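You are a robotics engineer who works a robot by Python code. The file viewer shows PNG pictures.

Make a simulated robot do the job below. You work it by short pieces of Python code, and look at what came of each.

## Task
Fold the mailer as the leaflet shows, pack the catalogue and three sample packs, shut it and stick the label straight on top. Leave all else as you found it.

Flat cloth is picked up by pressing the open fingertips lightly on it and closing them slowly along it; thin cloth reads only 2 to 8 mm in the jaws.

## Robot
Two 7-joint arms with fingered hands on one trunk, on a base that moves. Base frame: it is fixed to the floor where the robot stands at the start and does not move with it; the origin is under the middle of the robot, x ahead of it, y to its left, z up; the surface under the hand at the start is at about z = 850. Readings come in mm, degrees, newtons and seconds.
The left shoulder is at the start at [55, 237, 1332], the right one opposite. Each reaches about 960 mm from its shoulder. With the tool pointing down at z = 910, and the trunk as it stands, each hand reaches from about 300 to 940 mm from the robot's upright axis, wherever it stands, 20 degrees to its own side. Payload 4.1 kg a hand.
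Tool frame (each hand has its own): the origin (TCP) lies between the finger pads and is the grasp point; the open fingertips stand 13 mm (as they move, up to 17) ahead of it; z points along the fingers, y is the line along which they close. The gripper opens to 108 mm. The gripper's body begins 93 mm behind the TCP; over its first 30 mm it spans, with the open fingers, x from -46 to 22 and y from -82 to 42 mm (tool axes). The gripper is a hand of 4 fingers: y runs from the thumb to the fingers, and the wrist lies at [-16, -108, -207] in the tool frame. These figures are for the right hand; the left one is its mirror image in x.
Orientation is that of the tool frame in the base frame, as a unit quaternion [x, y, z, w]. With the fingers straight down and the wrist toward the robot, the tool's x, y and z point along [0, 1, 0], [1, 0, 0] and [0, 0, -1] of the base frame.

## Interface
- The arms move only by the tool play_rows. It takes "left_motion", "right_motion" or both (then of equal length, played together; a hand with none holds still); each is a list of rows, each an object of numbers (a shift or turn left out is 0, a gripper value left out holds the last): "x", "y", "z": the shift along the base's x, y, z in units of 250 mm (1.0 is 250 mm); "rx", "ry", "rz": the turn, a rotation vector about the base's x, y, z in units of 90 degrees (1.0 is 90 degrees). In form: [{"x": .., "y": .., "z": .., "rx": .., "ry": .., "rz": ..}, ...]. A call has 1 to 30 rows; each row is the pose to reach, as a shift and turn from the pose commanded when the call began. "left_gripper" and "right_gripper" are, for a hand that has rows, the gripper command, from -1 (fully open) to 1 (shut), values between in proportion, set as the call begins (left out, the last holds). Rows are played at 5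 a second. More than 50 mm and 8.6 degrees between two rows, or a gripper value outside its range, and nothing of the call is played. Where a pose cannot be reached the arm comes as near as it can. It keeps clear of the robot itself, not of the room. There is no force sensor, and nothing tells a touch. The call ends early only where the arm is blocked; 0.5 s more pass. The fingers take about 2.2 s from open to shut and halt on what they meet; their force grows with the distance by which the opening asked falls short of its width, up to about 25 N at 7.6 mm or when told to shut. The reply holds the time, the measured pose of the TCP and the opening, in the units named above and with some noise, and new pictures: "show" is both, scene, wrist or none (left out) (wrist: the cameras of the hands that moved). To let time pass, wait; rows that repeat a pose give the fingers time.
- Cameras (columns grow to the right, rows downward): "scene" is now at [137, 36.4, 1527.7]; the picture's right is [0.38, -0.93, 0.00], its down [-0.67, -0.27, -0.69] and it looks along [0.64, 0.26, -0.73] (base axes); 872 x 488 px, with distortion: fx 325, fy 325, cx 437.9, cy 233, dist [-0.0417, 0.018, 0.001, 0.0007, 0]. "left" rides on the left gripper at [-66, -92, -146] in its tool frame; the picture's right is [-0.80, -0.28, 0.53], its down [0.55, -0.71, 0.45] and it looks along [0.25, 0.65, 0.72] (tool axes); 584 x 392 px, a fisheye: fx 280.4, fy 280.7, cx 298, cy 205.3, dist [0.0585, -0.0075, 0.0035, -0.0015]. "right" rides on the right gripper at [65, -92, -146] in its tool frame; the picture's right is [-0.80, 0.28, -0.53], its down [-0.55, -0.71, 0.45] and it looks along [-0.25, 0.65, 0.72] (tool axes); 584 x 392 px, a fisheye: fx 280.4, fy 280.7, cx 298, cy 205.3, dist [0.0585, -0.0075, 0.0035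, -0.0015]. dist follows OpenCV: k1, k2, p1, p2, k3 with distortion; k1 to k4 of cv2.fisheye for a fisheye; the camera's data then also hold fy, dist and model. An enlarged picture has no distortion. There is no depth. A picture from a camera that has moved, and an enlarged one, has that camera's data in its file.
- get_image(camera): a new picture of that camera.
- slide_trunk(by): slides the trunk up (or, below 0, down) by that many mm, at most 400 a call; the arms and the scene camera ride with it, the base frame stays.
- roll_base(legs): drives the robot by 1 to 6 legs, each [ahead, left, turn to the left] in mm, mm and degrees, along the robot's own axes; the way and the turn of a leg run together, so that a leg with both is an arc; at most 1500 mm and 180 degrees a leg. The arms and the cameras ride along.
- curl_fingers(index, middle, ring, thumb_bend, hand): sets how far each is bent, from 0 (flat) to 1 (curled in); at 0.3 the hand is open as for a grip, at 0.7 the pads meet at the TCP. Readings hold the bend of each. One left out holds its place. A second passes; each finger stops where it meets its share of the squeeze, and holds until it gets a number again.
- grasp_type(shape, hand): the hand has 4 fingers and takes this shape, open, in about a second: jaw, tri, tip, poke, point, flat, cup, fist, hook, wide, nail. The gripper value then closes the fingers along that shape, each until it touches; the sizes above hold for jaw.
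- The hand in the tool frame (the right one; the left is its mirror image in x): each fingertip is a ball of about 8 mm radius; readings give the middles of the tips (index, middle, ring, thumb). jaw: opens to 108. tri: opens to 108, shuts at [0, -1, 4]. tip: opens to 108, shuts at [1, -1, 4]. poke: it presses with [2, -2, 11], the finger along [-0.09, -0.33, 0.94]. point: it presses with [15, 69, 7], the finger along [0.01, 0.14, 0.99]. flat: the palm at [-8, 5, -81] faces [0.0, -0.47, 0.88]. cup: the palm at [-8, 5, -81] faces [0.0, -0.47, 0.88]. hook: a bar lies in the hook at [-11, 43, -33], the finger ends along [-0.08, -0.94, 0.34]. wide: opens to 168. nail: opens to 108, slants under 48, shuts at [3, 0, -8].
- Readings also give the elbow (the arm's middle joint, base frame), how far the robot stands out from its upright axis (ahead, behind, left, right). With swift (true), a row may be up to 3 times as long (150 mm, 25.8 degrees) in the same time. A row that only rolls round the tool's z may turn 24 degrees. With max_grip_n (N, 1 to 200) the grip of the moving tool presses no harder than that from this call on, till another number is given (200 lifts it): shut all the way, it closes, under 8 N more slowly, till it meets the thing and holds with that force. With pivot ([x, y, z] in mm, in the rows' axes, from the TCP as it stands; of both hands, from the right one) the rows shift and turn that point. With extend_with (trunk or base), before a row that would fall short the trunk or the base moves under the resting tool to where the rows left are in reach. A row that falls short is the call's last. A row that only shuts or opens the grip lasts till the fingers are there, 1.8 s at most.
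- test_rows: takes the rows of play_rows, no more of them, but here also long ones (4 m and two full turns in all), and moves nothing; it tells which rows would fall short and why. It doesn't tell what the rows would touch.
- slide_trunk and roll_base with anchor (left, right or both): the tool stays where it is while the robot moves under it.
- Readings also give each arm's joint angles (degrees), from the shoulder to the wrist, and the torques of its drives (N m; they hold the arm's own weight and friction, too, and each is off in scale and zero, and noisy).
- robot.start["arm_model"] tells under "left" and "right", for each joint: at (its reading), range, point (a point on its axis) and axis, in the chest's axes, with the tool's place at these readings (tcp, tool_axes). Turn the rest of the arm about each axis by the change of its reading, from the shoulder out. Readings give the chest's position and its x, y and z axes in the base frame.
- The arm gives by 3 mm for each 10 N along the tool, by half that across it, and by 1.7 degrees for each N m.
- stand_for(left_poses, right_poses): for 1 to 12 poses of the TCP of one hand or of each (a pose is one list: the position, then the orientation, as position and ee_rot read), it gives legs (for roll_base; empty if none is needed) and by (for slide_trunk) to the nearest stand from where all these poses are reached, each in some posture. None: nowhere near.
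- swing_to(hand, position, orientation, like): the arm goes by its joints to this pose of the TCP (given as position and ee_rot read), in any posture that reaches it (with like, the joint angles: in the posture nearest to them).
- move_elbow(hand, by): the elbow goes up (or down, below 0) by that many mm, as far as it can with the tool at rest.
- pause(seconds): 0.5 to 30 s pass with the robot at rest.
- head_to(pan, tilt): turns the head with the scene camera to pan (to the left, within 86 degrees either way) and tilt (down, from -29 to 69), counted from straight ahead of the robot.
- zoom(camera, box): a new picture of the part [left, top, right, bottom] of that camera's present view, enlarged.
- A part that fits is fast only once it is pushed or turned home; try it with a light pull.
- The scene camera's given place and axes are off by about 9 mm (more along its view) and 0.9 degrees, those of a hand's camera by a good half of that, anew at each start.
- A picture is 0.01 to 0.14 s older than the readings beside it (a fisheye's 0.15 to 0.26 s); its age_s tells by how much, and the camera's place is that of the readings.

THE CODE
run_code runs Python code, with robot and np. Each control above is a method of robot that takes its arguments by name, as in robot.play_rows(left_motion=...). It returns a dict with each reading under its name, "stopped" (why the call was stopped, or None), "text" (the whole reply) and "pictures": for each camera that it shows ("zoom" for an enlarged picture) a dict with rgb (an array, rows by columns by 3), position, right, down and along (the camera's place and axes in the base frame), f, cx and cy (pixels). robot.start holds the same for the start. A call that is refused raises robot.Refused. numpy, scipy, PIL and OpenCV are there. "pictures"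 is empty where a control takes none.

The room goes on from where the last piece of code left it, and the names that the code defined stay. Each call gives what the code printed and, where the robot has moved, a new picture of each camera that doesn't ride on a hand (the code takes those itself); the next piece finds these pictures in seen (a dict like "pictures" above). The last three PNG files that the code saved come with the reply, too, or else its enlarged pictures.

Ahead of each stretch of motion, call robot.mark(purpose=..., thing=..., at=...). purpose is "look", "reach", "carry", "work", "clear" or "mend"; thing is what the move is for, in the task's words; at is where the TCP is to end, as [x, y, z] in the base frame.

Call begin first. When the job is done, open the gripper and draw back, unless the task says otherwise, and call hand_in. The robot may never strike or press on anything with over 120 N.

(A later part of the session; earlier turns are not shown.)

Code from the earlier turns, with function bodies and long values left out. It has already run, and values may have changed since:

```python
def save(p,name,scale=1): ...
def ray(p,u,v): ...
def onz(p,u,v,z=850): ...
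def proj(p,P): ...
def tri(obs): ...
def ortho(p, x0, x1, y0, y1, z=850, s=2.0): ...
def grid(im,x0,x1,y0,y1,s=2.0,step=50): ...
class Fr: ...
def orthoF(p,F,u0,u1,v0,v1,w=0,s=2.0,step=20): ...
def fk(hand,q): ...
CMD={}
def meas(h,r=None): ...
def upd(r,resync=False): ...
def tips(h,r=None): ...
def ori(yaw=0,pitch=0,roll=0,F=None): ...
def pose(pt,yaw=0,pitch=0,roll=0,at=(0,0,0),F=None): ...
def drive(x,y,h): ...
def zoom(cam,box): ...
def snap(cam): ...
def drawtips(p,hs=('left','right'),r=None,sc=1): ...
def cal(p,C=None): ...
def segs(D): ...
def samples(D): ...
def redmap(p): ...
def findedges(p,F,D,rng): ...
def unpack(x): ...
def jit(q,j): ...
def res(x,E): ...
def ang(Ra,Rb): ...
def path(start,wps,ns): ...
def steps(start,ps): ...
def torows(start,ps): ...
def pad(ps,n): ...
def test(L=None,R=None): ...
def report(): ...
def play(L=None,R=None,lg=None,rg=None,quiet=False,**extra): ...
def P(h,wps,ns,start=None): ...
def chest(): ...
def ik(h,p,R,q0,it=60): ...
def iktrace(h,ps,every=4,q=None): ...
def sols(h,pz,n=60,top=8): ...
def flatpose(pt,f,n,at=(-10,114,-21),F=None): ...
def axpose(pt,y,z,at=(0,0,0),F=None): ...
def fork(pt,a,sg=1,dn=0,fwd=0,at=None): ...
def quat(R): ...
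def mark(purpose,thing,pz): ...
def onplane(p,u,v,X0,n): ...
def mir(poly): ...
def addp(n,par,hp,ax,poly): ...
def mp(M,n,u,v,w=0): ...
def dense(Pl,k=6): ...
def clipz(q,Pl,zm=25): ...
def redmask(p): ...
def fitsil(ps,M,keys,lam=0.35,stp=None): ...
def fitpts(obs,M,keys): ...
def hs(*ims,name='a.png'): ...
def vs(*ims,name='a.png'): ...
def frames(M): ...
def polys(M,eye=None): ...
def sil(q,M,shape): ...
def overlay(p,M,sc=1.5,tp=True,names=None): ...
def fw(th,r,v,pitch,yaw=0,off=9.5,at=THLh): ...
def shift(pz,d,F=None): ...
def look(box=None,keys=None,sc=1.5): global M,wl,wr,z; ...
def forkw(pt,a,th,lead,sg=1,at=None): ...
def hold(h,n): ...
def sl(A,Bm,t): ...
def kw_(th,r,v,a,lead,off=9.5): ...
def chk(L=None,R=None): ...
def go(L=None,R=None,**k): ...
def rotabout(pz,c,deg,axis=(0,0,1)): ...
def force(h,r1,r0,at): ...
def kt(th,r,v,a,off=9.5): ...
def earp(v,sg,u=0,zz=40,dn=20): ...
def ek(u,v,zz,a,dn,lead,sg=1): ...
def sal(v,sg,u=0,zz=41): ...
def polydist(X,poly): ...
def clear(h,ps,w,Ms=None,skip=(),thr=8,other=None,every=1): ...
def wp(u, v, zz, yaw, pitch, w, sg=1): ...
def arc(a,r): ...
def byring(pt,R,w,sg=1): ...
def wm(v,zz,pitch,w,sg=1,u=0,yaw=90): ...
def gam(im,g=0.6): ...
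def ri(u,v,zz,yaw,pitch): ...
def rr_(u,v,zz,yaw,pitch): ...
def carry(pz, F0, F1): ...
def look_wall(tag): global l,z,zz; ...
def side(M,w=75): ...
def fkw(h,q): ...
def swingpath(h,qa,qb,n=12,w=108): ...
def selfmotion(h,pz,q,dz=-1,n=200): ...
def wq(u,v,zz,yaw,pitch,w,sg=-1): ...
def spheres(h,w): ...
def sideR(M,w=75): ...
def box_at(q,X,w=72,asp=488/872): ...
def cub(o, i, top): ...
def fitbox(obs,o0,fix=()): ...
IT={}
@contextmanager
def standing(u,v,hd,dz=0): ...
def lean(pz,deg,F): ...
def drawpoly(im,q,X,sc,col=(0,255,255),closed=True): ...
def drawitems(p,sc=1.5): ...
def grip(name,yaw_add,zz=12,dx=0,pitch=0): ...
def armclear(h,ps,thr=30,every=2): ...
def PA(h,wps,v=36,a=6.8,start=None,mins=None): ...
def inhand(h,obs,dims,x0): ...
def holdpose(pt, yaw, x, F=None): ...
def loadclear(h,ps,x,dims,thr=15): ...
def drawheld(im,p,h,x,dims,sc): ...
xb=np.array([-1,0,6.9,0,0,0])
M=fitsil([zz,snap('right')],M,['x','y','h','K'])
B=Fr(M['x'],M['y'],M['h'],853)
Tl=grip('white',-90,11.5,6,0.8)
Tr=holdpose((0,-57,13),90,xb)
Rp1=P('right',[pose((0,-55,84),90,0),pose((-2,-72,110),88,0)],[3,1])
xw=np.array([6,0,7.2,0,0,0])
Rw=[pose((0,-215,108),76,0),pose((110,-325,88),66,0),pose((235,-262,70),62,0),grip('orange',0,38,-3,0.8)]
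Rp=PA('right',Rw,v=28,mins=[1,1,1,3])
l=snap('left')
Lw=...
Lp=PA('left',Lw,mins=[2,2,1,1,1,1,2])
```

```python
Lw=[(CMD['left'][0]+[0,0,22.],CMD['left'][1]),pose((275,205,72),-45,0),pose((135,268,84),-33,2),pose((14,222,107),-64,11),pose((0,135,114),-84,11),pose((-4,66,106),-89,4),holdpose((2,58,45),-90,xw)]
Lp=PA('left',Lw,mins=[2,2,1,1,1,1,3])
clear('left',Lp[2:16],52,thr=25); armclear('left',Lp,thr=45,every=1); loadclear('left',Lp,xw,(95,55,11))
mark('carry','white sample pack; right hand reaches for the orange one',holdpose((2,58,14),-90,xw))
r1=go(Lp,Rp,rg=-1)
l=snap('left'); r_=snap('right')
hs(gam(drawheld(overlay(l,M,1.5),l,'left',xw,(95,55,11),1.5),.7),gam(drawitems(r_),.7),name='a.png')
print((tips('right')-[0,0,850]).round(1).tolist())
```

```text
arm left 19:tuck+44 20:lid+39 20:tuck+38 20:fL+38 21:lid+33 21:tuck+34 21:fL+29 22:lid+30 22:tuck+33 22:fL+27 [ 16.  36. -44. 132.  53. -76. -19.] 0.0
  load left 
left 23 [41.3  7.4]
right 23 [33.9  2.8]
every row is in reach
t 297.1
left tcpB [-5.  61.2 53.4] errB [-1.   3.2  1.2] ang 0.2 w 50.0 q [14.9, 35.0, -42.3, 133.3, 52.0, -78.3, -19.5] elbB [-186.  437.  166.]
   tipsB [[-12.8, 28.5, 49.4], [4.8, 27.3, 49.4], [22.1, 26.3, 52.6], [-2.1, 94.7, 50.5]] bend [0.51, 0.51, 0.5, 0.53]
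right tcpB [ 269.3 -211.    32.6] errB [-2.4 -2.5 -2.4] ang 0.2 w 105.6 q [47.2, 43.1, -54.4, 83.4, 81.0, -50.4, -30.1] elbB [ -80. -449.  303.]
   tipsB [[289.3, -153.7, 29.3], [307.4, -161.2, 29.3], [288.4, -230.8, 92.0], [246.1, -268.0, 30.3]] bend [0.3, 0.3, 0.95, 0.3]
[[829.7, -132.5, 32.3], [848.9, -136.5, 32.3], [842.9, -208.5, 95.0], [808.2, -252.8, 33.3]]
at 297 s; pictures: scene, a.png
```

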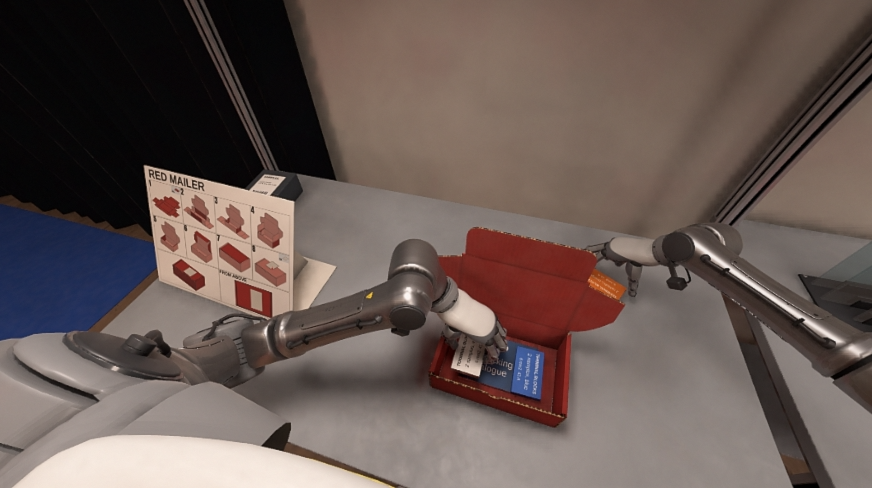

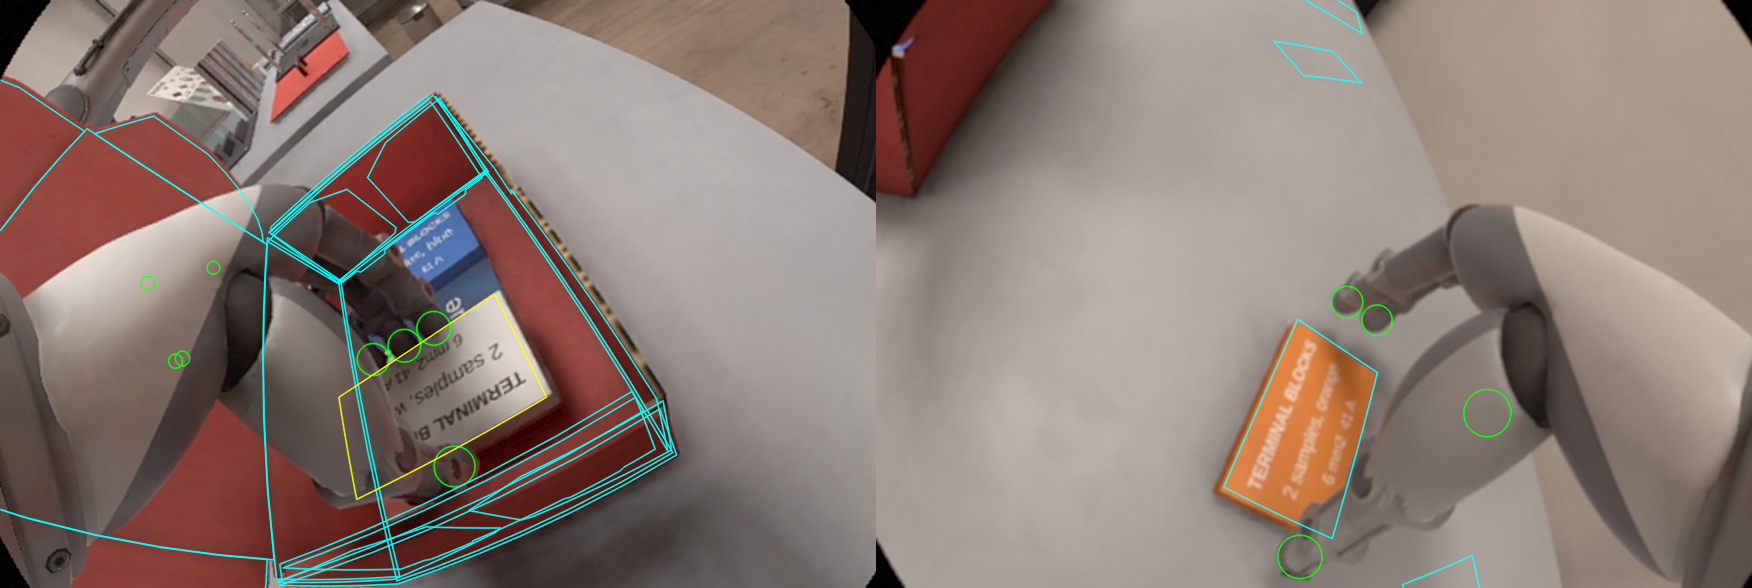

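```python
Tl=holdpose((4,55.5,12.5),-90,xw); Tr=grip('orange',0,12.5,-3,0.8); Tr=(Tr[0]+B.R@[1.2,1.2,0],Tr[1])
mark('carry','white sample pack; right hand grips the orange one',Tl)
r1=go(P('left',[Tl],[3]),P('right',[Tr],[3]))
print((tips('right')-[0,0,850]).round(1).tolist())
Gr=meas('right')
r1=go(hold('left',3),hold('right',3),lg=1-2*60/168,rg=1,max_grip_n=12)
l=snap('left'); r_=snap('right')
hs(gam(overlay(l,M,1.5),.7),gam(drawitems(r_),.7),name='a.png')
print((tips('right')-[0,0,850]).round(1).tolist())
```

```text
left 3 [13.7  0. ]
right 3 [10.7  0. ]
every row is in reach
t 298.2
left tcpB [-1.5 57.3 22.9] errB [0.5 1.8 3.2] ang 0.2 w 51.0 q [13.7, 34.0, -44.2, 129.0, 50.2, -74.9, -22.7] elbB [-192.  432.  159.]
   tipsB [[-9.2, 24.6, 18.9], [9.2, 23.9, 18.9], [26.8, 22.9, 23.2], [2.0, 91.3, 20.1]] bend [0.51, 0.51, 0.51, 0.52]
right tcpB [ 271.9 -210.     9.1] errB [-1.  -2.7 -0.4] ang 0.3 w 105.6 q [46.4, 40.9, -54.7, 79.7, 81.2, -49.0, -33.1] elbB [ -83. -440.  291.]
   tipsB [[292.0, -152.7, 6.2], [310.1, -160.1, 6.2], [290.8, -230.1, 68.4], [248.8, -267.0, 6.4]] bend [0.3, 0.3, 0.95, 0.3]
[[832.1, -131.0, 9.2], [851.3, -135.0, 9.2], [845.1, -207.3, 71.4], [810.6, -251.3, 9.4]]
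left 3 [0. 0.]
right 3 [0. 0.]
every row is in reach
t 300.3
left tcpB [-1.4 57.  23. ] errB [0.6 1.5 3.3] ang 0.3 w 62.4 q [13.7, 34.0, -44.2, 129.0, 50.2, -74.9, -22.8] elbB [-192.  432.  159.]
   tipsB [[-9.5, 19.4, 18.3], [8.6, 18.4, 19.0], [26.5, 18.5, 22.6], [2.4, 97.3, 20.1]] bend [0.48, 0.47, 0.48, 0.46]
right tcpB [ 272.2 -210.     9.5] errB [-0.7 -2.7  0. ] ang 0.3 w 99.5 q [46.5, 40.8, -54.8, 79.7, 81.1, -49.1, -32.9] elbB [ -78. -439.  295.]
   tipsB [[289.9, -157.6, 5.1], [306.5, -169.1, 6.6], [292.4, -229.0, 78.5], [252.5, -260.7, 5.2]] bend [0.34, 0.37, 1.0, 0.32]
[[831.0, -136.2, 8.1], [849.4, -144.5, 9.6], [846.5, -205.9, 81.5], [813.1, -244.4, 8.2]]
at 300 s; pictures: scene, a.png
```

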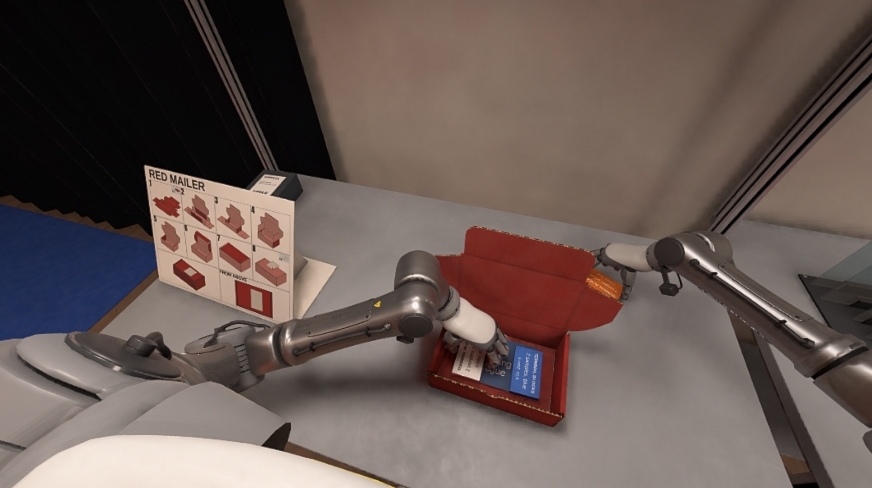

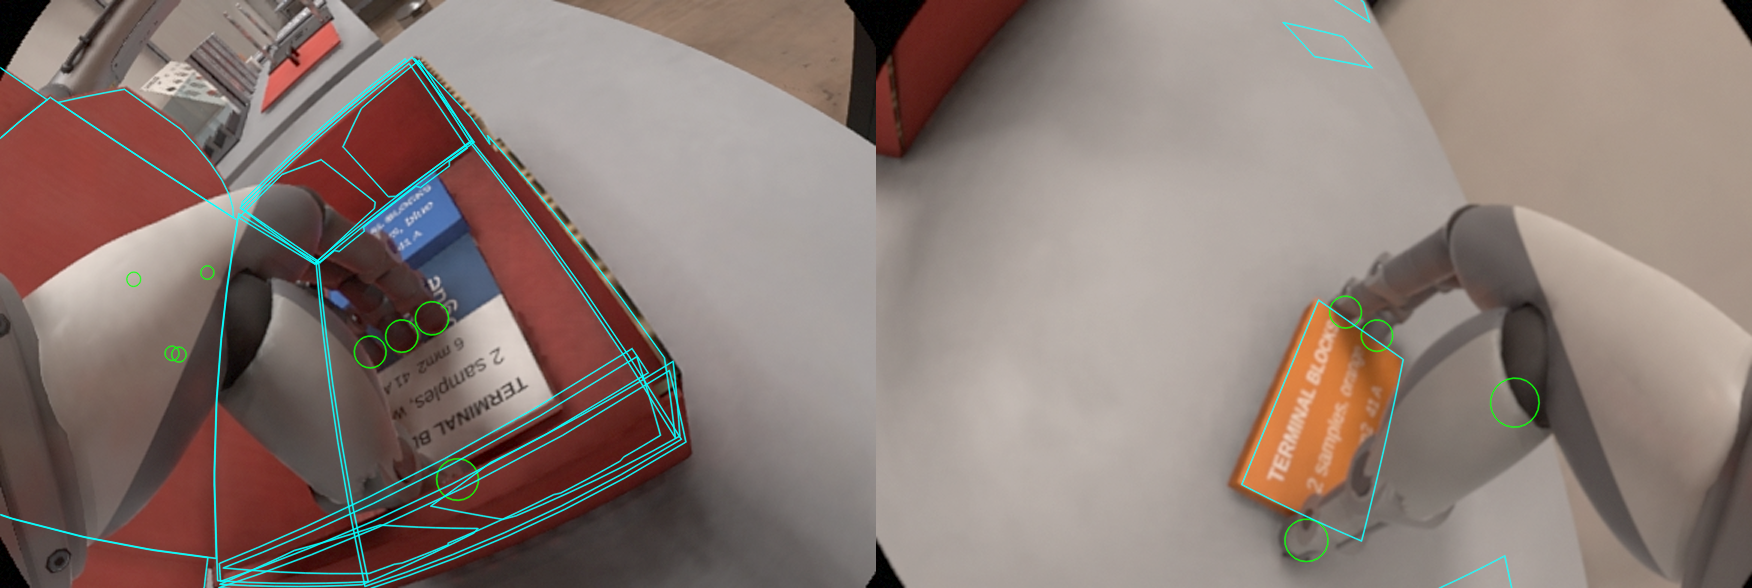

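```python
zz=zoom('scene',box_at(cal(snap('scene')),mp(M,'base',10,0,110),400)); l=snap('left')
M=fitsil([zz,l],M,['x','y','h','K','lid']); B=Fr(M['x'],M['y'],M['h'],853)
def flapfr(M,sg,th):
    R,t=frames(M)['lid']; er,ev,ein=R.T; a=np.radians(th)
    return er,sg*ev*np.cos(a)+ein*np.sin(a),-ein*np.cos(a)+sg*ev*np.sin(a)
def flaprot(M,sg,thh,beta):
    er,ed,n=flapfr(M,sg,thh); b=np.radians(beta); z=-ed*np.cos(b)-er*np.sin(b); return np.array([np.cross(n,z),n,z]).T
def flappose(M,sg,th,thh,d=48,rl=252,beta=25,w=None,back=0,Mh=None):
    er,ed,n=flapfr(M,sg,th); c=mp(M,'lid',rl,sg*109,-1.5)+d*ed; R=flaprot(Mh or M,sg,thh,beta)
    if w is None: return (c-R@np.array([0,0,4.+back]),R)
    return (c+9.5*n-R@np.array([0,w/2+8,4.+back]),R)
preF={sg:flappose(M,sg,0,4,back=55) for sg in(1,-1)}
print(B.inv(preF[1][0]))
c0=B.inv(CMD['left'][0])
Lw=[pose((c0[0],c0[1]-1,88),-90,0),(B.P(-15,120,135),sl(pose((0,0,0),-90,0),preF[1],0.3)[1]),(B.P(25,228,180),sl(pose((0,0,0),-90,0),preF[1],0.75)[1]),preF[1]]
Lp=PA('left',Lw,mins=[3,1,1,2])
clear('left',Lp[2:],62,thr=22); armclear('left',Lp); iktrace('left',Lp,3)
xo=np.array([-3,0,7,0,0,0])
Rw=[(CMD['right'][0]+[0,0,22.],CMD['right'][1]),pose((230,-268,70),62,0),pose((110,-318,86),62,0),pose((8,-215,106),58,4),pose((4,-95,112),32,2),pose((0,-12,106),4,0),holdpose((4,-2,45),0,xo)]
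Rp=PA('right',Rw,mins=[2,2,1,1,1,1,3])
clear('right',Rp[2:],94,thr=14,other=(pad(Lp,len(Rp))[2:],62)); armclear('right',Rp); loadclear('right',Rp,xo,(55,95,11)); iktrace('right',Rp,3); chk(Lp,Rp)
```

```text
{'x': 515.4, 'y': -30.2, 'h': 9.6, 'K': 82.9, 'lid': 4.6} 0.5064
[ 87.52803572 210.34190394 198.40097088]
Traceback (most recent call last):
  File "code145", line 15, in <module>
    Lw=[pose((c0[0],c0[1]-1,88),-90,0),(B.P(-15,120,135),sl(pose((0,0,0),-90,0),preF[1],0.3)[1]),(B.P(25,228,180),sl(pose((0,0,0),-90,0),preF[1],0.75)[1]),preF[1]]
                                                         ~~^^^^^^^^^^^^^^^^^^^^^^^^^^^^^^^^^
  File "code27", line 2, in sl
    def sl(A,Bm,t): return Slerp([0,1],Rot.from_matrix([A,Bm]))(t).as_matrix()
                                       ~~~~~~~~~~~~~~~^^^^^^^^
ValueError: setting an array element with a sequence. The requested array has an inhomogeneous shape after 3 dimensions. The detected shape was (2, 2, 3) + inhomogeneous part.
at 300 s; pictures: 606_zoom.png
```

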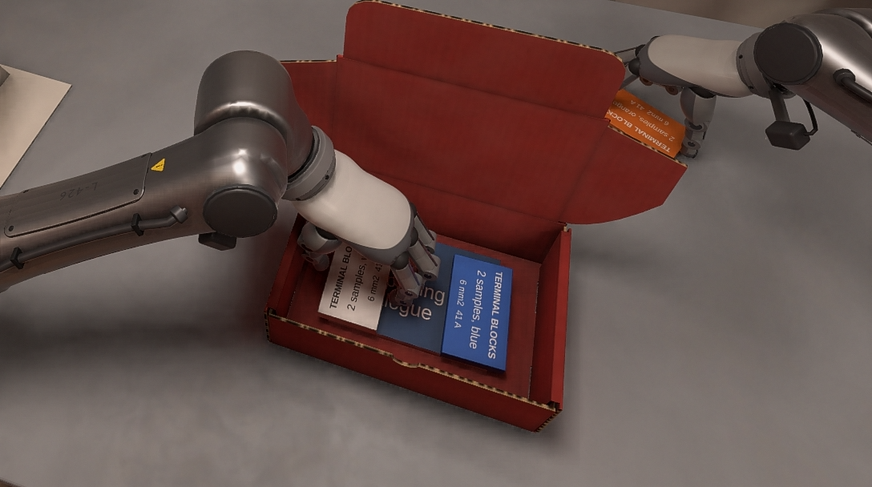

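```python
M.update(K=84.5,lid=2.3)
preF={sg:flappose(M,sg,0,4,back=55) for sg in(1,-1)}
Ra=pose((0,0,0),-90,0)[1]
Lw=[pose((c0[0],c0[1]-1,88),-90,0),(B.P(-15,120,135),sl(Ra,preF[1][1],0.3)),(B.P(25,228,180),sl(Ra,preF[1][1],0.75)),preF[1]]
Lp=PA('left',Lw,mins=[3,1,1,2])
clear('left',Lp[2:],62,thr=22); armclear('left',Lp); iktrace('left',Lp,3)
xo=np.array([-3,0,7,0,0,0])
Rw=[(CMD['right'][0]+[0,0,22.],CMD['right'][1]),pose((230,-268,70),62,0),pose((110,-318,86),62,0),pose((8,-215,106),58,4),pose((4,-95,112),32,2),pose((0,-12,106),4,0),holdpose((4,-4,45),0,xo)]
Rp=PA('right',Rw,mins=[2,2,1,1,1,1,3])
clear('right',Rp[2:],94,thr=14,other=(pad(Lp,len(Rp))[2:],62)); armclear('right',Rp); loadclear('right',Rp,xo,(55,95,11)); iktrace('right',Rp,3); chk(Lp,Rp)
```

```text
left sL 0:thT+17 1:thT+19 2:thT+20
   left iL 0:thT+16 1:thT+19 2:thT+21
   left fL 9:rngP+17 10:rngP+18
  arm left 0:lid+26 0:fL+24 2:tuck+28 [ -9.  32.   5. 135.  66. -58.  53.] 0.0
2 [ 19.  35. -41. 135.  56. -82. -17.] 0.0 elb [-166.  425.  177.] wr [ 14. 158. 295.]
5 [ 13.  38. -32. 140.  62. -79. -10.] 0.0 elb [-198.  451.  180.] wr [  6. 207. 309.]
8 [  3.  42. -17. 141.  71. -73.  -3.] 0.0 elb [-264.  482.  184.] wr [ -9. 284. 302.]
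11 [ -5.  44.  -4. 139.  81. -67.   3.] 0.0 elb [-312.  501.  195.] wr [-18. 355. 295.]
14 [-11.  43.   6. 135.  88. -64.  11.] 0.0 elb [-350.  505.  199.] wr [-29. 415. 287.]
17 [-14.  40.   9. 136.  83. -59.  27.] 0.0 elb [-368.  489.  187.] wr [-43. 425. 280.]
20 [-10.  34.   6. 136.  69. -58.  49.] 0.0 elb [-351.  455.  158.] wr [-33. 402. 278.]
21 [ -9.  32.   5. 135.  66. -58.  53.] 0.0 elb [-346.  446.  152.] wr [-30. 397. 278.]
   right K 23:idxT+13
  arm right  [  20.   14.  -70.  123.  -13. -104.   70.] 0.0
  load right 
2 [ 47.  44. -54.  85.  81. -52. -29.] 0.0 elb [ -76. -465.  309.] wr [ 233. -325.  251.]
5 [ 41.  58. -50. 100.  84. -52. -27.] 0.0 elb [-138. -536.  336.] wr [ 168. -389.  282.]
8 [ 30.  71. -47. 117.  82. -47. -22.] 0.0 elb [-218. -588.  368.] wr [  73. -421.  293.]
11 [ 21.  73. -47. 133.  64. -44.  -4.] 0.0 elb [-258. -598.  364.] wr [  -6. -373.  303.]
14 [ 17.  62. -48. 142.  40. -55.  17.] 0.0 elb [-261. -566.  289.] wr [ -54. -295.  308.]
17 [ 19.  37. -57. 143.  12. -85.  42.] 0.0 elb [-220. -449.  177.] wr [ -85. -170.  315.]
20 [  21.   20.  -65.  136.   -4. -104.   58.] 0.0 elb [-197. -345.  136.] wr [-104.  -75.  316.]
23 [  21.   14.  -68.  128.  -11. -109.   66.] 0.0 elb [-197. -301.  125.] wr [-106.  -27.  299.]
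25 [  20.   14.  -70.  123.  -13. -104.   70.] 0.0 elb [-208. -306.  121.] wr [-104.  -17.  259.]
left 26 [27.6  7.2]
right 26 [36.8  8. ]
every row is in reach
at 300 s; pictures: scene
```

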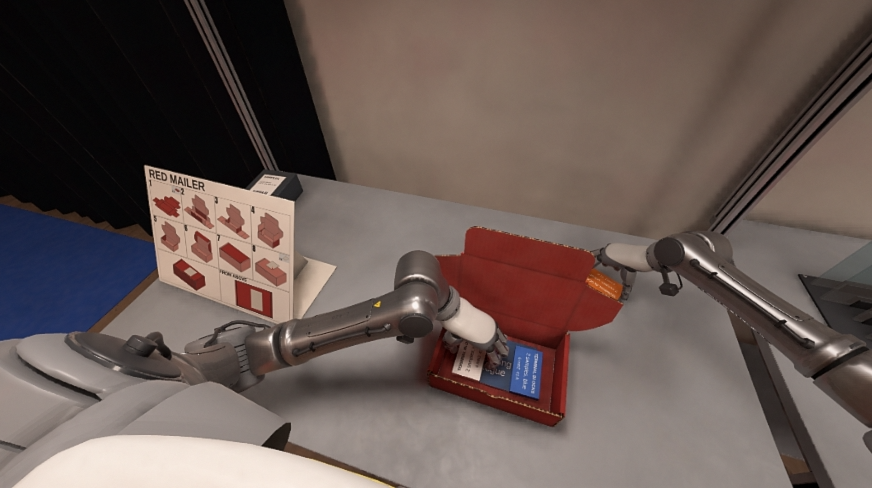

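```python
Lw[0]=pose((c0[0],c0[1]-2.5,88),-90,0)
Lp=PA('left',Lw,mins=[3,1,1,2])
Rw=[(CMD['right'][0]+[0,0,22.],CMD['right'][1]),pose((230,-268,66),62,0),pose((110,-318,82),62,0),pose((12,-212,99),60,3),pose((8,-95,102),34,0),pose((2,-12,96),4,0),holdpose((4,-4,42),0,xo)]
Rp=PA('right',Rw,mins=[2,2,1,1,1,1,3])
clear('right',Rp[2:],94,thr=12,other=(pad(Lp,len(Rp))[2:],62)); loadclear('right',Rp,xo,(55,95,11),12); iktrace('right',Rp,3)
mark('carry','orange sample pack',holdpose((4,-4,14),0,xo))
r1=go(Lp,Rp)
r_=snap('right'); c=zoom('right',[110,130,370,390]); l=snap('left')
hs(gam(drawheld(overlay(c,M,1.5),c,'right',xo,(55,95,11),1.5),.7),gam(overlay(l,M,1.5),.7),name='a.png')
```

```text
load right 14:sR11 15:sR10 16:sR11 17:sR11
2 [ 47.  44. -54.  85.  81. -51. -29.] 0.0 elb [ -76. -465.  309.] wr [ 233. -325.  250.]
5 [ 41.  57. -51.  99.  83. -51. -27.] 0.0 elb [-138. -534.  334.] wr [ 169. -389.  278.]
8 [ 30.  70. -48. 117.  82. -46. -23.] 0.0 elb [-218. -587.  365.] wr [  73. -421.  289.]
11 [ 21.  71. -48. 136.  58. -46.   0.] 0.0 elb [-256. -592.  347.] wr [ -17. -350.  300.]
14 [ 19.  53. -51. 142.  32. -65.  24.] 0.0 elb [-238. -531.  247.] wr [ -54. -249.  305.]
17 [ 20.  32. -60. 139.   8. -91.  46.] 0.0 elb [-207. -417.  162.] wr [ -82. -138.  309.]
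20 [  21.   17.  -66.  132.   -8. -106.   61.] 0.0 elb [-199. -322.  128.] wr [-103.  -51.  305.]
23 [  20.   14.  -69.  124.  -13. -105.   68.] 0.0 elb [-209. -304.  120.] wr [-104.  -21.  270.]
24 [  19.   14.  -70.  122.  -13. -103.   69.] 0.0 elb [-213. -305.  119.] wr [-104.  -17.  256.]
left 25 [27.6  7.2]
right 25 [41.7  8.1]
every row is in reach
t 306.5
left tcpB [ 85.9 211.6 198.5] errB [-1.1  1.3 -0.1] ang 0.2 w 60.9 q [-9.2, 31.0, 5.6, 136.3, 65.2, -59.5, 53.0] elbB [-347.  442.  147.]
   tipsB [[124.2, 206.6, 201.6], [123.5, 214.9, 185.5], [121.9, 225.6, 170.8], [48.6, 207.8, 196.3]] bend [0.48, 0.48, 0.48, 0.49]
right tcpB [ 2.5 -1.4 47.9] errB [-1.5 -0.4 -1.1] ang 0.4 w 97.6 q [16.4, 13.0, -68.0, 122.4, -15.8, -102.4, 66.0] elbB [-229. -297.  112.]
   tipsB [[55.3, 8.7, 41.7], [52.9, -11.8, 44.4], [-3.4, -28.1, 118.3], [-53.0, -7.7, 45.4]] bend [0.34, 0.38, 1.0, 0.34]
at 307 s; pictures: scene, a.png
```

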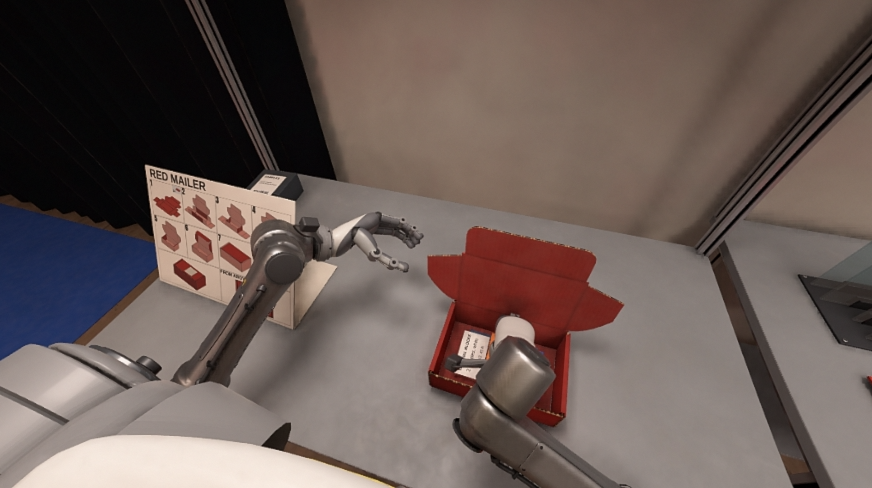

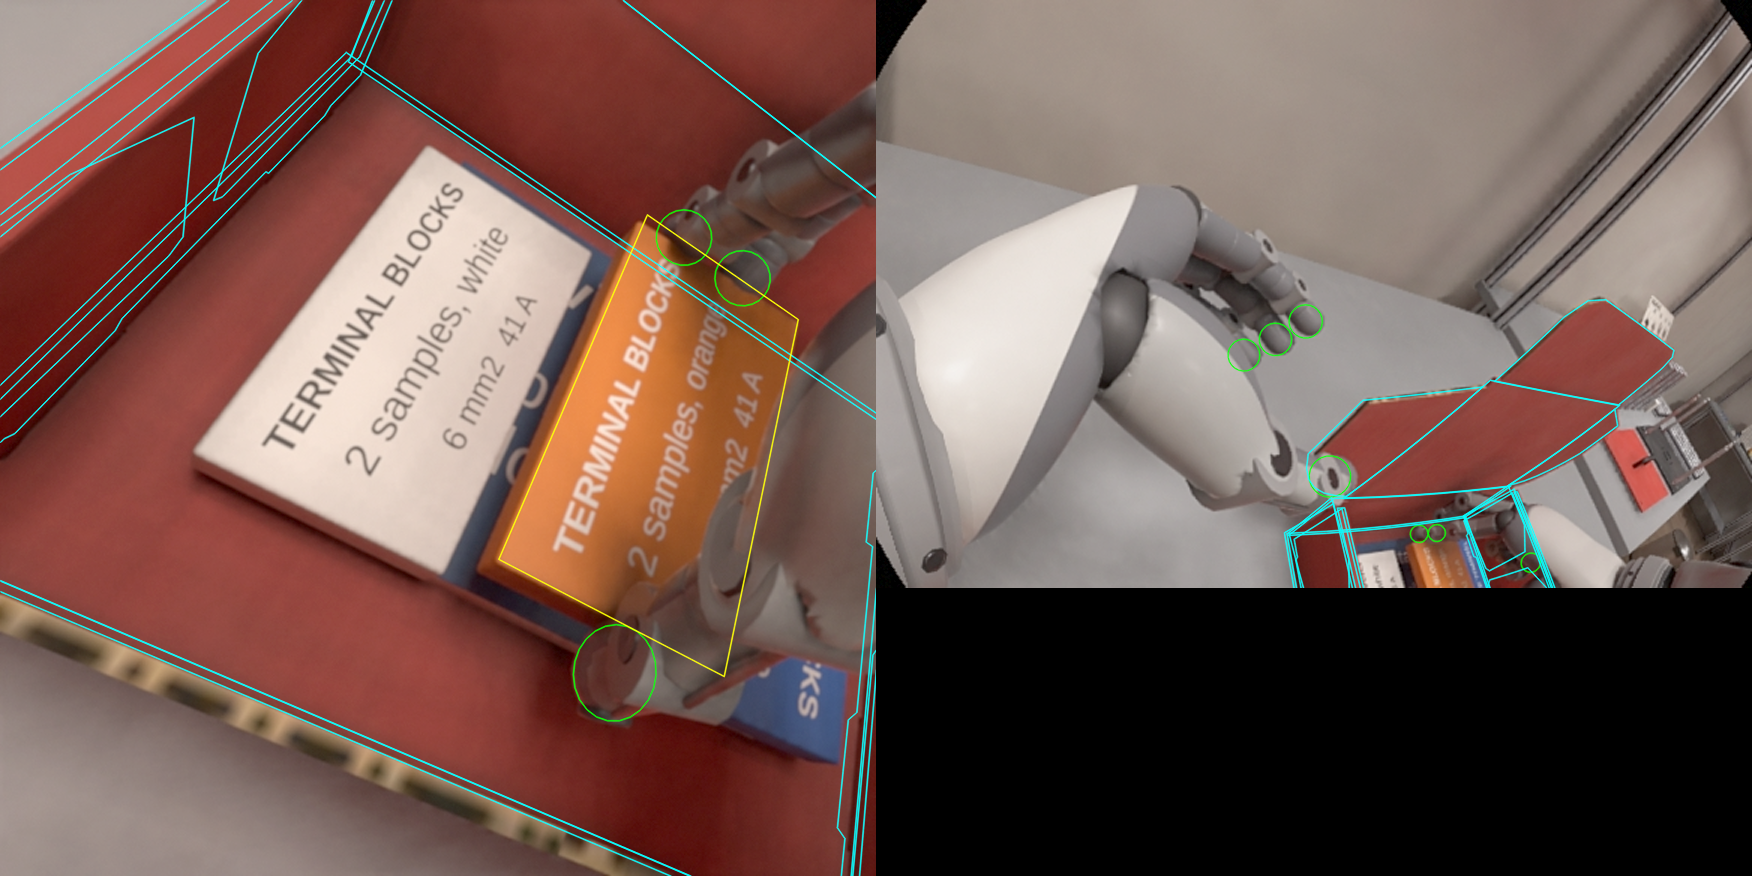

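```python
import inspect
from PIL import Image
a=snap('right'); s=snap('scene')
zs=zoom('scene',box_at(cal(s),mp(M,'base',10,0,110),400))
print(IT)
im=drawitems(c,1.5); im=drawheld(im,c,'right',xo,(55,95,11),1.5) if False else im
Image.fromarray(im).save('/tmp/a.png')
Image.fromarray(overlay(zs,M,1.5)).save('/tmp/b.png')
Image.fromarray(drawitems(a,2)).save('/tmp/c.png')
report()
```

```text
{'cat': array([807.27527815, 432.56757467,   2.23619799, 147.82643783,
       104.37922919,   7.92783376]), 'white': array([815.69664232, 179.81792221,  42.14513626,  94.41627486,
        55.52598144,  11.00107472]), 'orange': array([ 825.24371342, -190.49194396,   72.28865593,   94.41260675,
         54.69859813,   10.51314444]), 'blue': array([ 915.08396579, -305.36104878,  102.94680664,   94.14466195,
         55.37476449,   11.00153682])}
left tcpB [ 85.9 211.6 198.5] errB [-1.1  1.3 -0.1] ang 0.2 w 60.9 q [-9.2, 31.0, 5.6, 136.3, 65.2, -59.5, 53.0] elbB [-347.  442.  147.]
   tipsB [[124.2, 206.6, 201.6], [123.5, 214.9, 185.5], [121.9, 225.6, 170.8], [48.6, 207.8, 196.3]] bend [0.48, 0.48, 0.48, 0.49]
right tcpB [ 2.5 -1.4 47.9] errB [-1.5 -0.4 -1.1] ang 0.4 w 97.6 q [16.4, 13.0, -68.0, 122.4, -15.8, -102.4, 66.0] elbB [-229. -297.  112.]
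   tipsB [[55.3, 8.7, 41.7], [52.9, -11.8, 44.4], [-3.4, -28.1, 118.3], [-53.0, -7.7, 45.4]] bend [0.34, 0.38, 1.0, 0.34]
at 307 s; pictures: a.png, b.png, c.png
```

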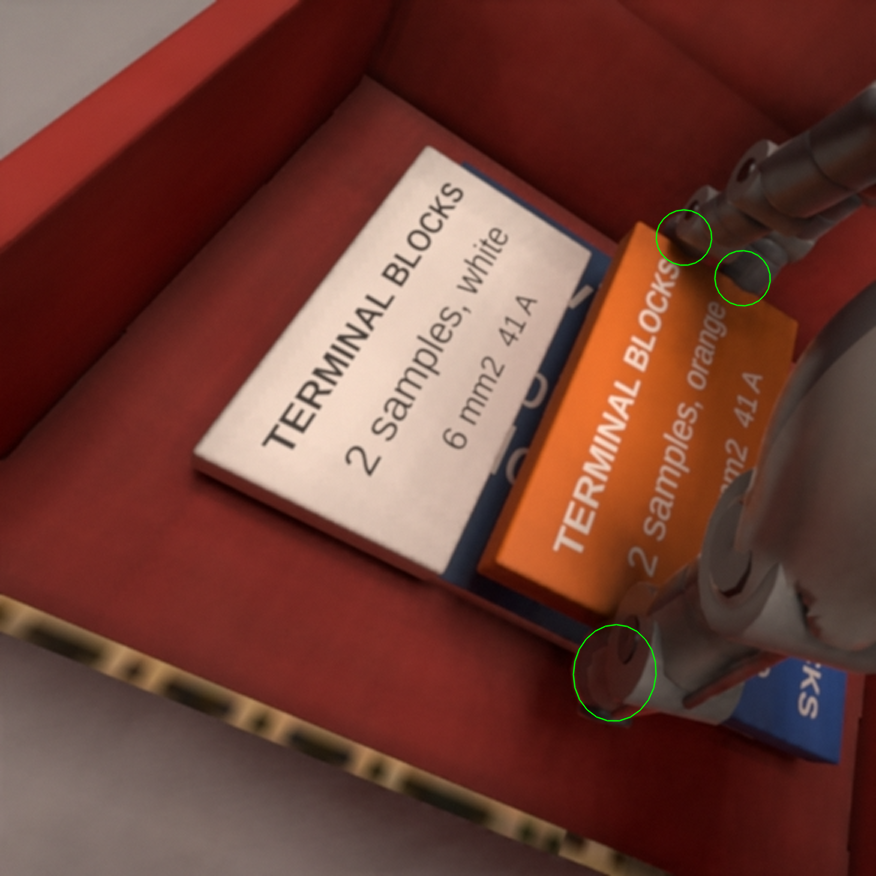

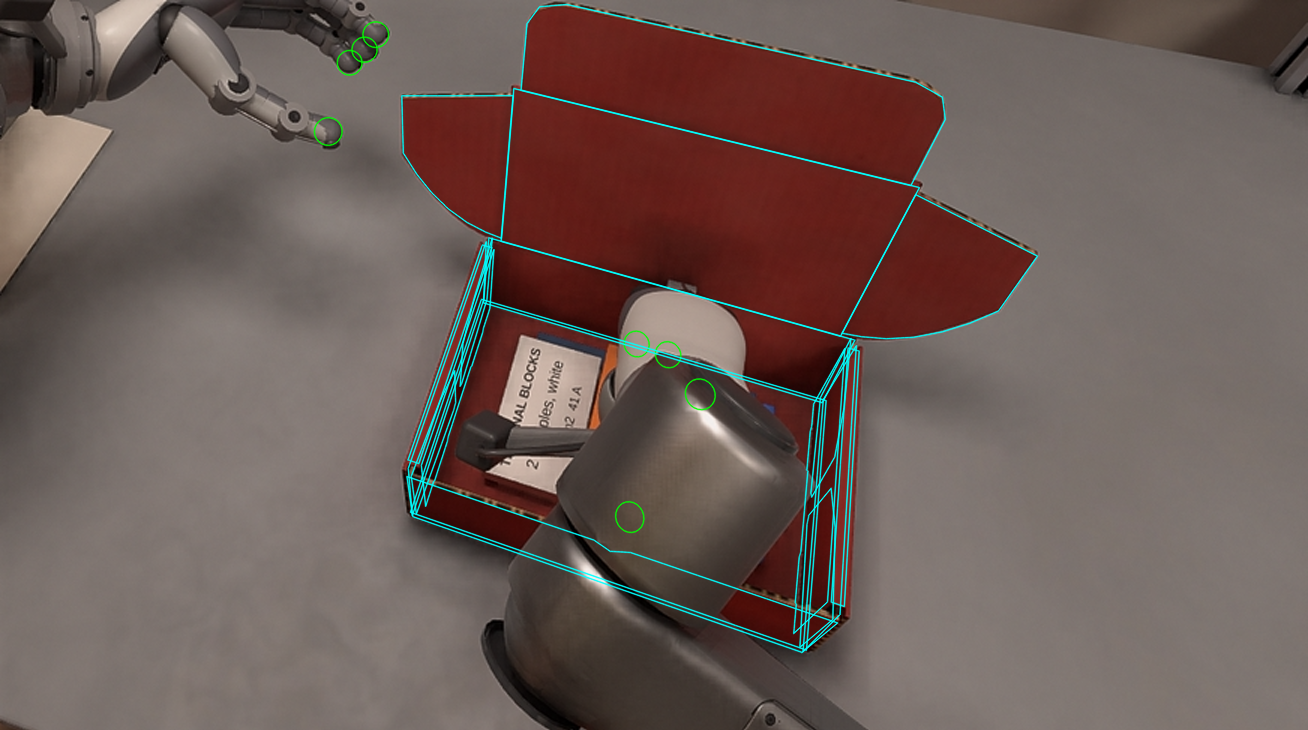

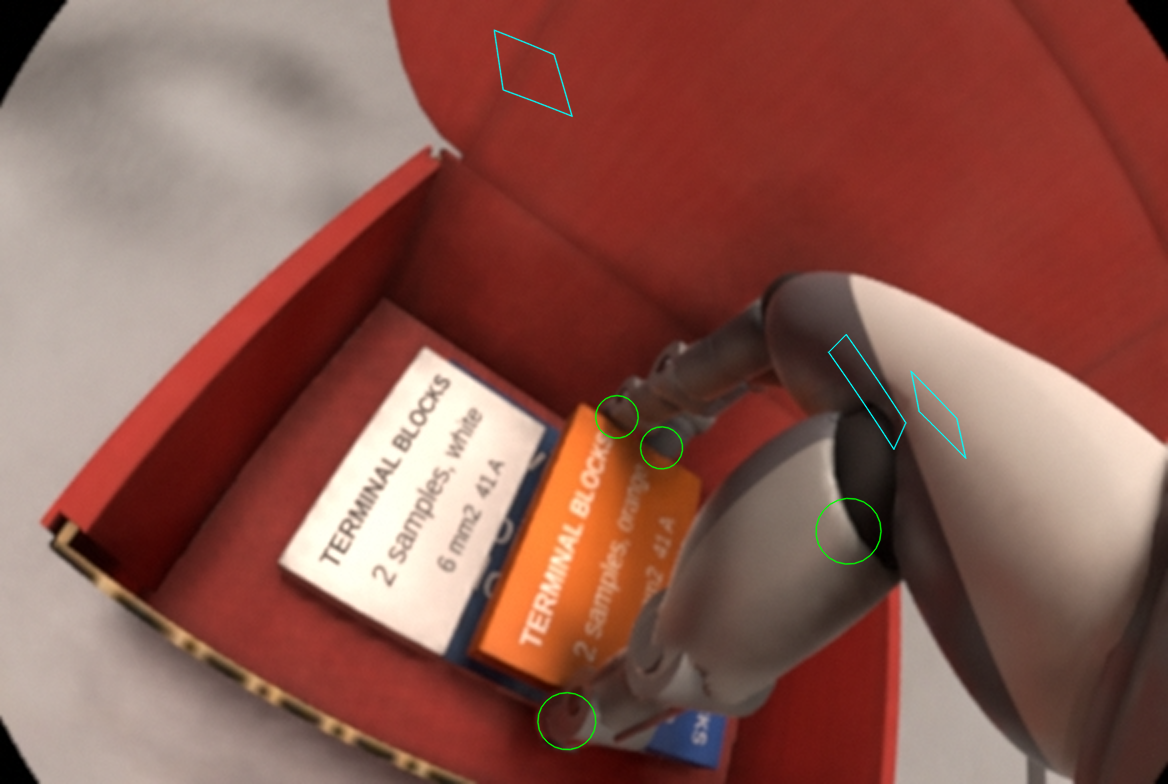

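```python
q=cal(c); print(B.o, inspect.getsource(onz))
def px(p,sc=1.5): return (np.array(p)+.5)/sc-.5
for nm,pp,z in [('wh in far',(590,252),872),('wh in near',(444,573),872),('wh out far',(429,146),872),('wh out near',(194,452),872),('blue near out',(838,680),872),('blue near out?',(840,762),872)]:
    print(nm,B.inv(onz(q,px(pp),z)).round(1))
for zz in (895,897,899):
  for nm,pp in [('or far L',(652,222)),('or far L2',(640,222)),('or near L',(497,566)),('or far R',(797,323))]:
    print(zz,nm,B.inv(onz(q,px(pp),zz)).round(1))
```

```text
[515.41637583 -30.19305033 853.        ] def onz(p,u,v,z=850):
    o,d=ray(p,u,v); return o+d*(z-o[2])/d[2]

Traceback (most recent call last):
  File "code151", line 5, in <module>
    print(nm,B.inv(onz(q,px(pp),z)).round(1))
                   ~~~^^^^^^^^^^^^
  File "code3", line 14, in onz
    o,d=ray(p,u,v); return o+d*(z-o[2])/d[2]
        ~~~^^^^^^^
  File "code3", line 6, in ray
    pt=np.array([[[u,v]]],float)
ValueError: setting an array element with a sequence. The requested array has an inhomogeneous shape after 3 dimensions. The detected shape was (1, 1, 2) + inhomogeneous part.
at 307 s; pictures: none, as the robot has not moved
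```

```python
for nm,pp,z in [('wh in far',(590,252),872),('wh in near',(444,573),872),('wh out far',(429,146),872),('wh out near',(194,452),872),('blue near out',(846,680),872),('blue near out?',(840,762),872)]:
    print(nm,B.inv(onz(q,*px(pp),z)).round(1))
for zz in (896,899):
  for nm,pp in [('or far L',(652,228)),('or far L2',(640,222)),('or near L',(497,566)),('or far R',(797,323))]:
    print(zz,nm,B.inv(onz(q,*px(pp),zz)).round(1))
```

```text
wh in far [49.5 26.2 19. ]
wh in near [-45.3  24.7  19. ]
wh out far [49.2 81.3 19. ]
wh out near [-46.1  80.7  19. ]
blue near out [-24.3 -90.2  19. ]
blue near out? [-43.  -91.1  19. ]
896 or far L [50. 19. 43.]
896 or far L2 [49.3 22.9 43. ]
896 or near L [-45.4  21.8  43. ]
896 or far R [ 51.9 -34.6  43. ]
899 or far L [47.3 20.  46. ]
899 or far L2 [46.6 23.9 46. ]
899 or near L [-46.2  22.7  46. ]
899 or far R [ 49.1 -32.5  46. ]
at 307 s; pictures: none, as the robot has not moved
```

```python
e=holdpose((4,-3.7,15.5),0,xo)
mark('carry','orange sample pack',e)
ps=P('right',[holdpose((4,-3.7,24),0,xo),e],[2,2])
go(None,ps)
mark('clear','orange sample pack',e)
go(None,[e,e,e],rg=-1)
c=zoom('right',[100,0,492,392]); Image.fromarray(drawtips(cal(c),sc=1.5)).save('/tmp/a.png')
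```

```text
right 4 [9.3 0. ]
every row is in reach
t 307.8
left tcpB [ 85.5 211.7 198.4] errB [-1.5  1.3 -0.2] ang 0.4 w 60.9 q [-9.2, 31.0, 5.6, 136.1, 65.2, -59.4, 52.9] elbB [-345.  441.  147.]
   tipsB [[123.8, 206.6, 201.4], [123.1, 214.9, 185.3], [121.5, 225.5, 170.6], [48.2, 207.9, 196.3]] bend [0.48, 0.48, 0.48, 0.49]
right tcpB [ 3.7 -0.8 27. ] errB [-0.3 -0.1  4.5] ang 0.8 w 98.8 q [15.5, 14.2, -69.2, 119.4, -16.8, -98.1, 67.9] elbB [-237. -303.  115.]
   tipsB [[55.8, 9.3, 22.0], [54.4, -10.1, 23.6], [-2.8, -27.8, 97.3], [-51.7, -7.3, 23.9]] bend [0.34, 0.38, 1.0, 0.33]
right 3 [0. 0.]
every row is in reach
t 313.4
left tcpB [ 85.9 211.6 198.4] errB [-1.1  1.3 -0.2] ang 0.4 w 60.9 q [-9.2, 31.0, 5.6, 136.2, 65.2, -59.5, 52.9] elbB [-347.  442.  147.]
   tipsB [[124.2, 206.5, 201.4], [123.5, 214.8, 185.3], [121.9, 225.5, 170.6], [48.6, 207.8, 196.3]] bend [0.48, 0.48, 0.48, 0.49]
right tcpB [ 5.1 -0.8 22.6] errB [ 1.1 -0.1  0.1] ang 0.4 w 97.4 q [15.4, 14.2, -69.1, 119.1, -16.6, -97.9, 68.0] elbB [-237. -306.  111.]
   tipsB [[51.0, 8.3, 15.5], [61.8, -9.2, 18.1], [-0.9, -27.6, 93.0], [-55.6, -8.0, 21.1]] bend [0.4, 0.34, 1.0, 0.35]
at 314 s; pictures: scene, a.png
```

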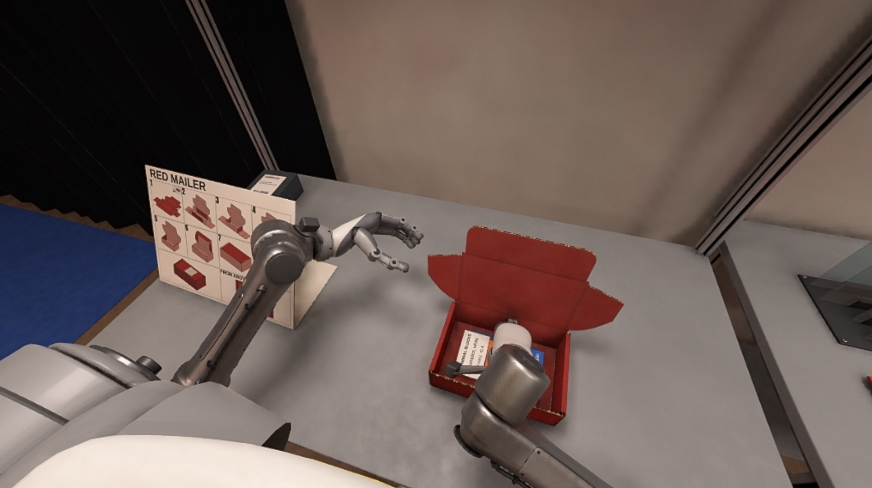

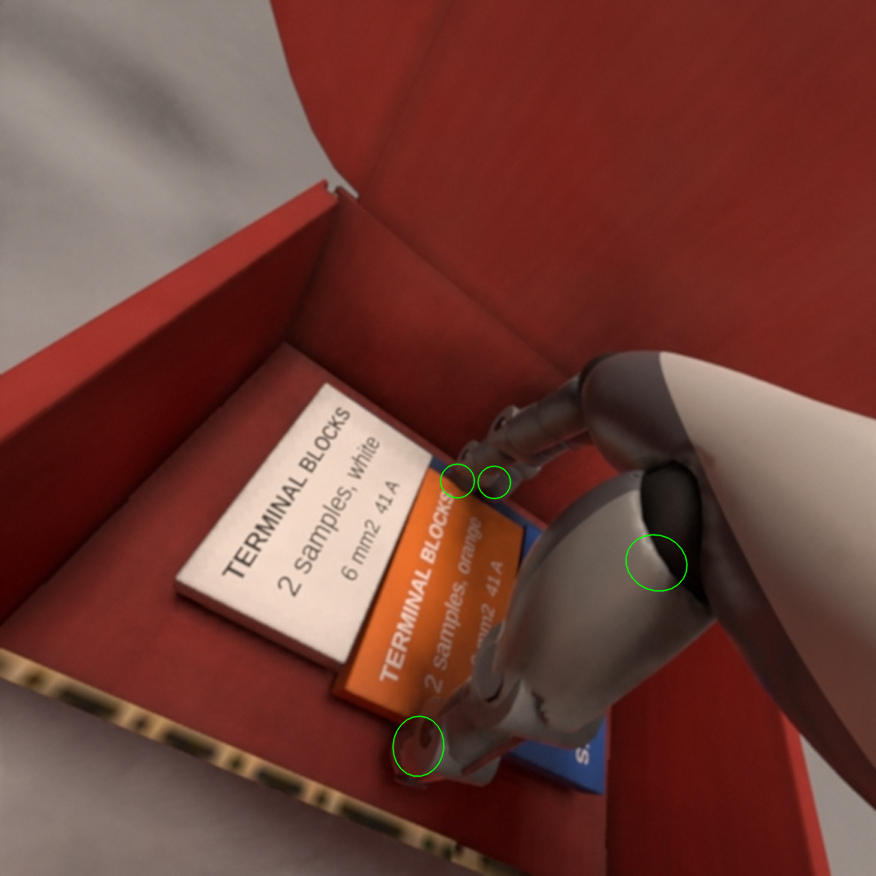

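```python
e2=holdpose((4,-3.7,21),0,xo)
mark('clear','orange sample pack',e2)
go(None,P('right',[e2,e2],[2,1]),rg=-1)
c=zoom('right',[100,0,492,392]); Image.fromarray(drawtips(cal(c),sc=1.5)).save('/tmp/a.png')
```

```text
right 3 [3.1 0. ]
every row is in reach
t 314.4
left tcpB [ 85.9 211.6 198.5] errB [-1.1  1.3 -0.1] ang 0.4 w 60.9 q [-9.2, 31.0, 5.6, 136.2, 65.2, -59.5, 52.9] elbB [-347.  442.  147.]
   tipsB [[124.2, 206.5, 201.5], [123.5, 214.8, 185.4], [121.9, 225.5, 170.7], [48.6, 207.8, 196.4]] bend [0.48, 0.48, 0.48, 0.49]
right tcpB [ 5.6 -0.  27.6] errB [ 1.6  0.7 -0.4] ang 0.2 w 97.4 q [15.6, 13.9, -68.8, 119.8, -16.3, -98.9, 67.5] elbB [-235. -304.  112.]
   tipsB [[51.4, 9.1, 20.4], [62.2, -8.5, 23.0], [-0.3, -26.9, 98.0], [-55.1, -7.3, 26.3]] bend [0.4, 0.34, 1.0, 0.35]
at 315 s; pictures: scene, a.png
```

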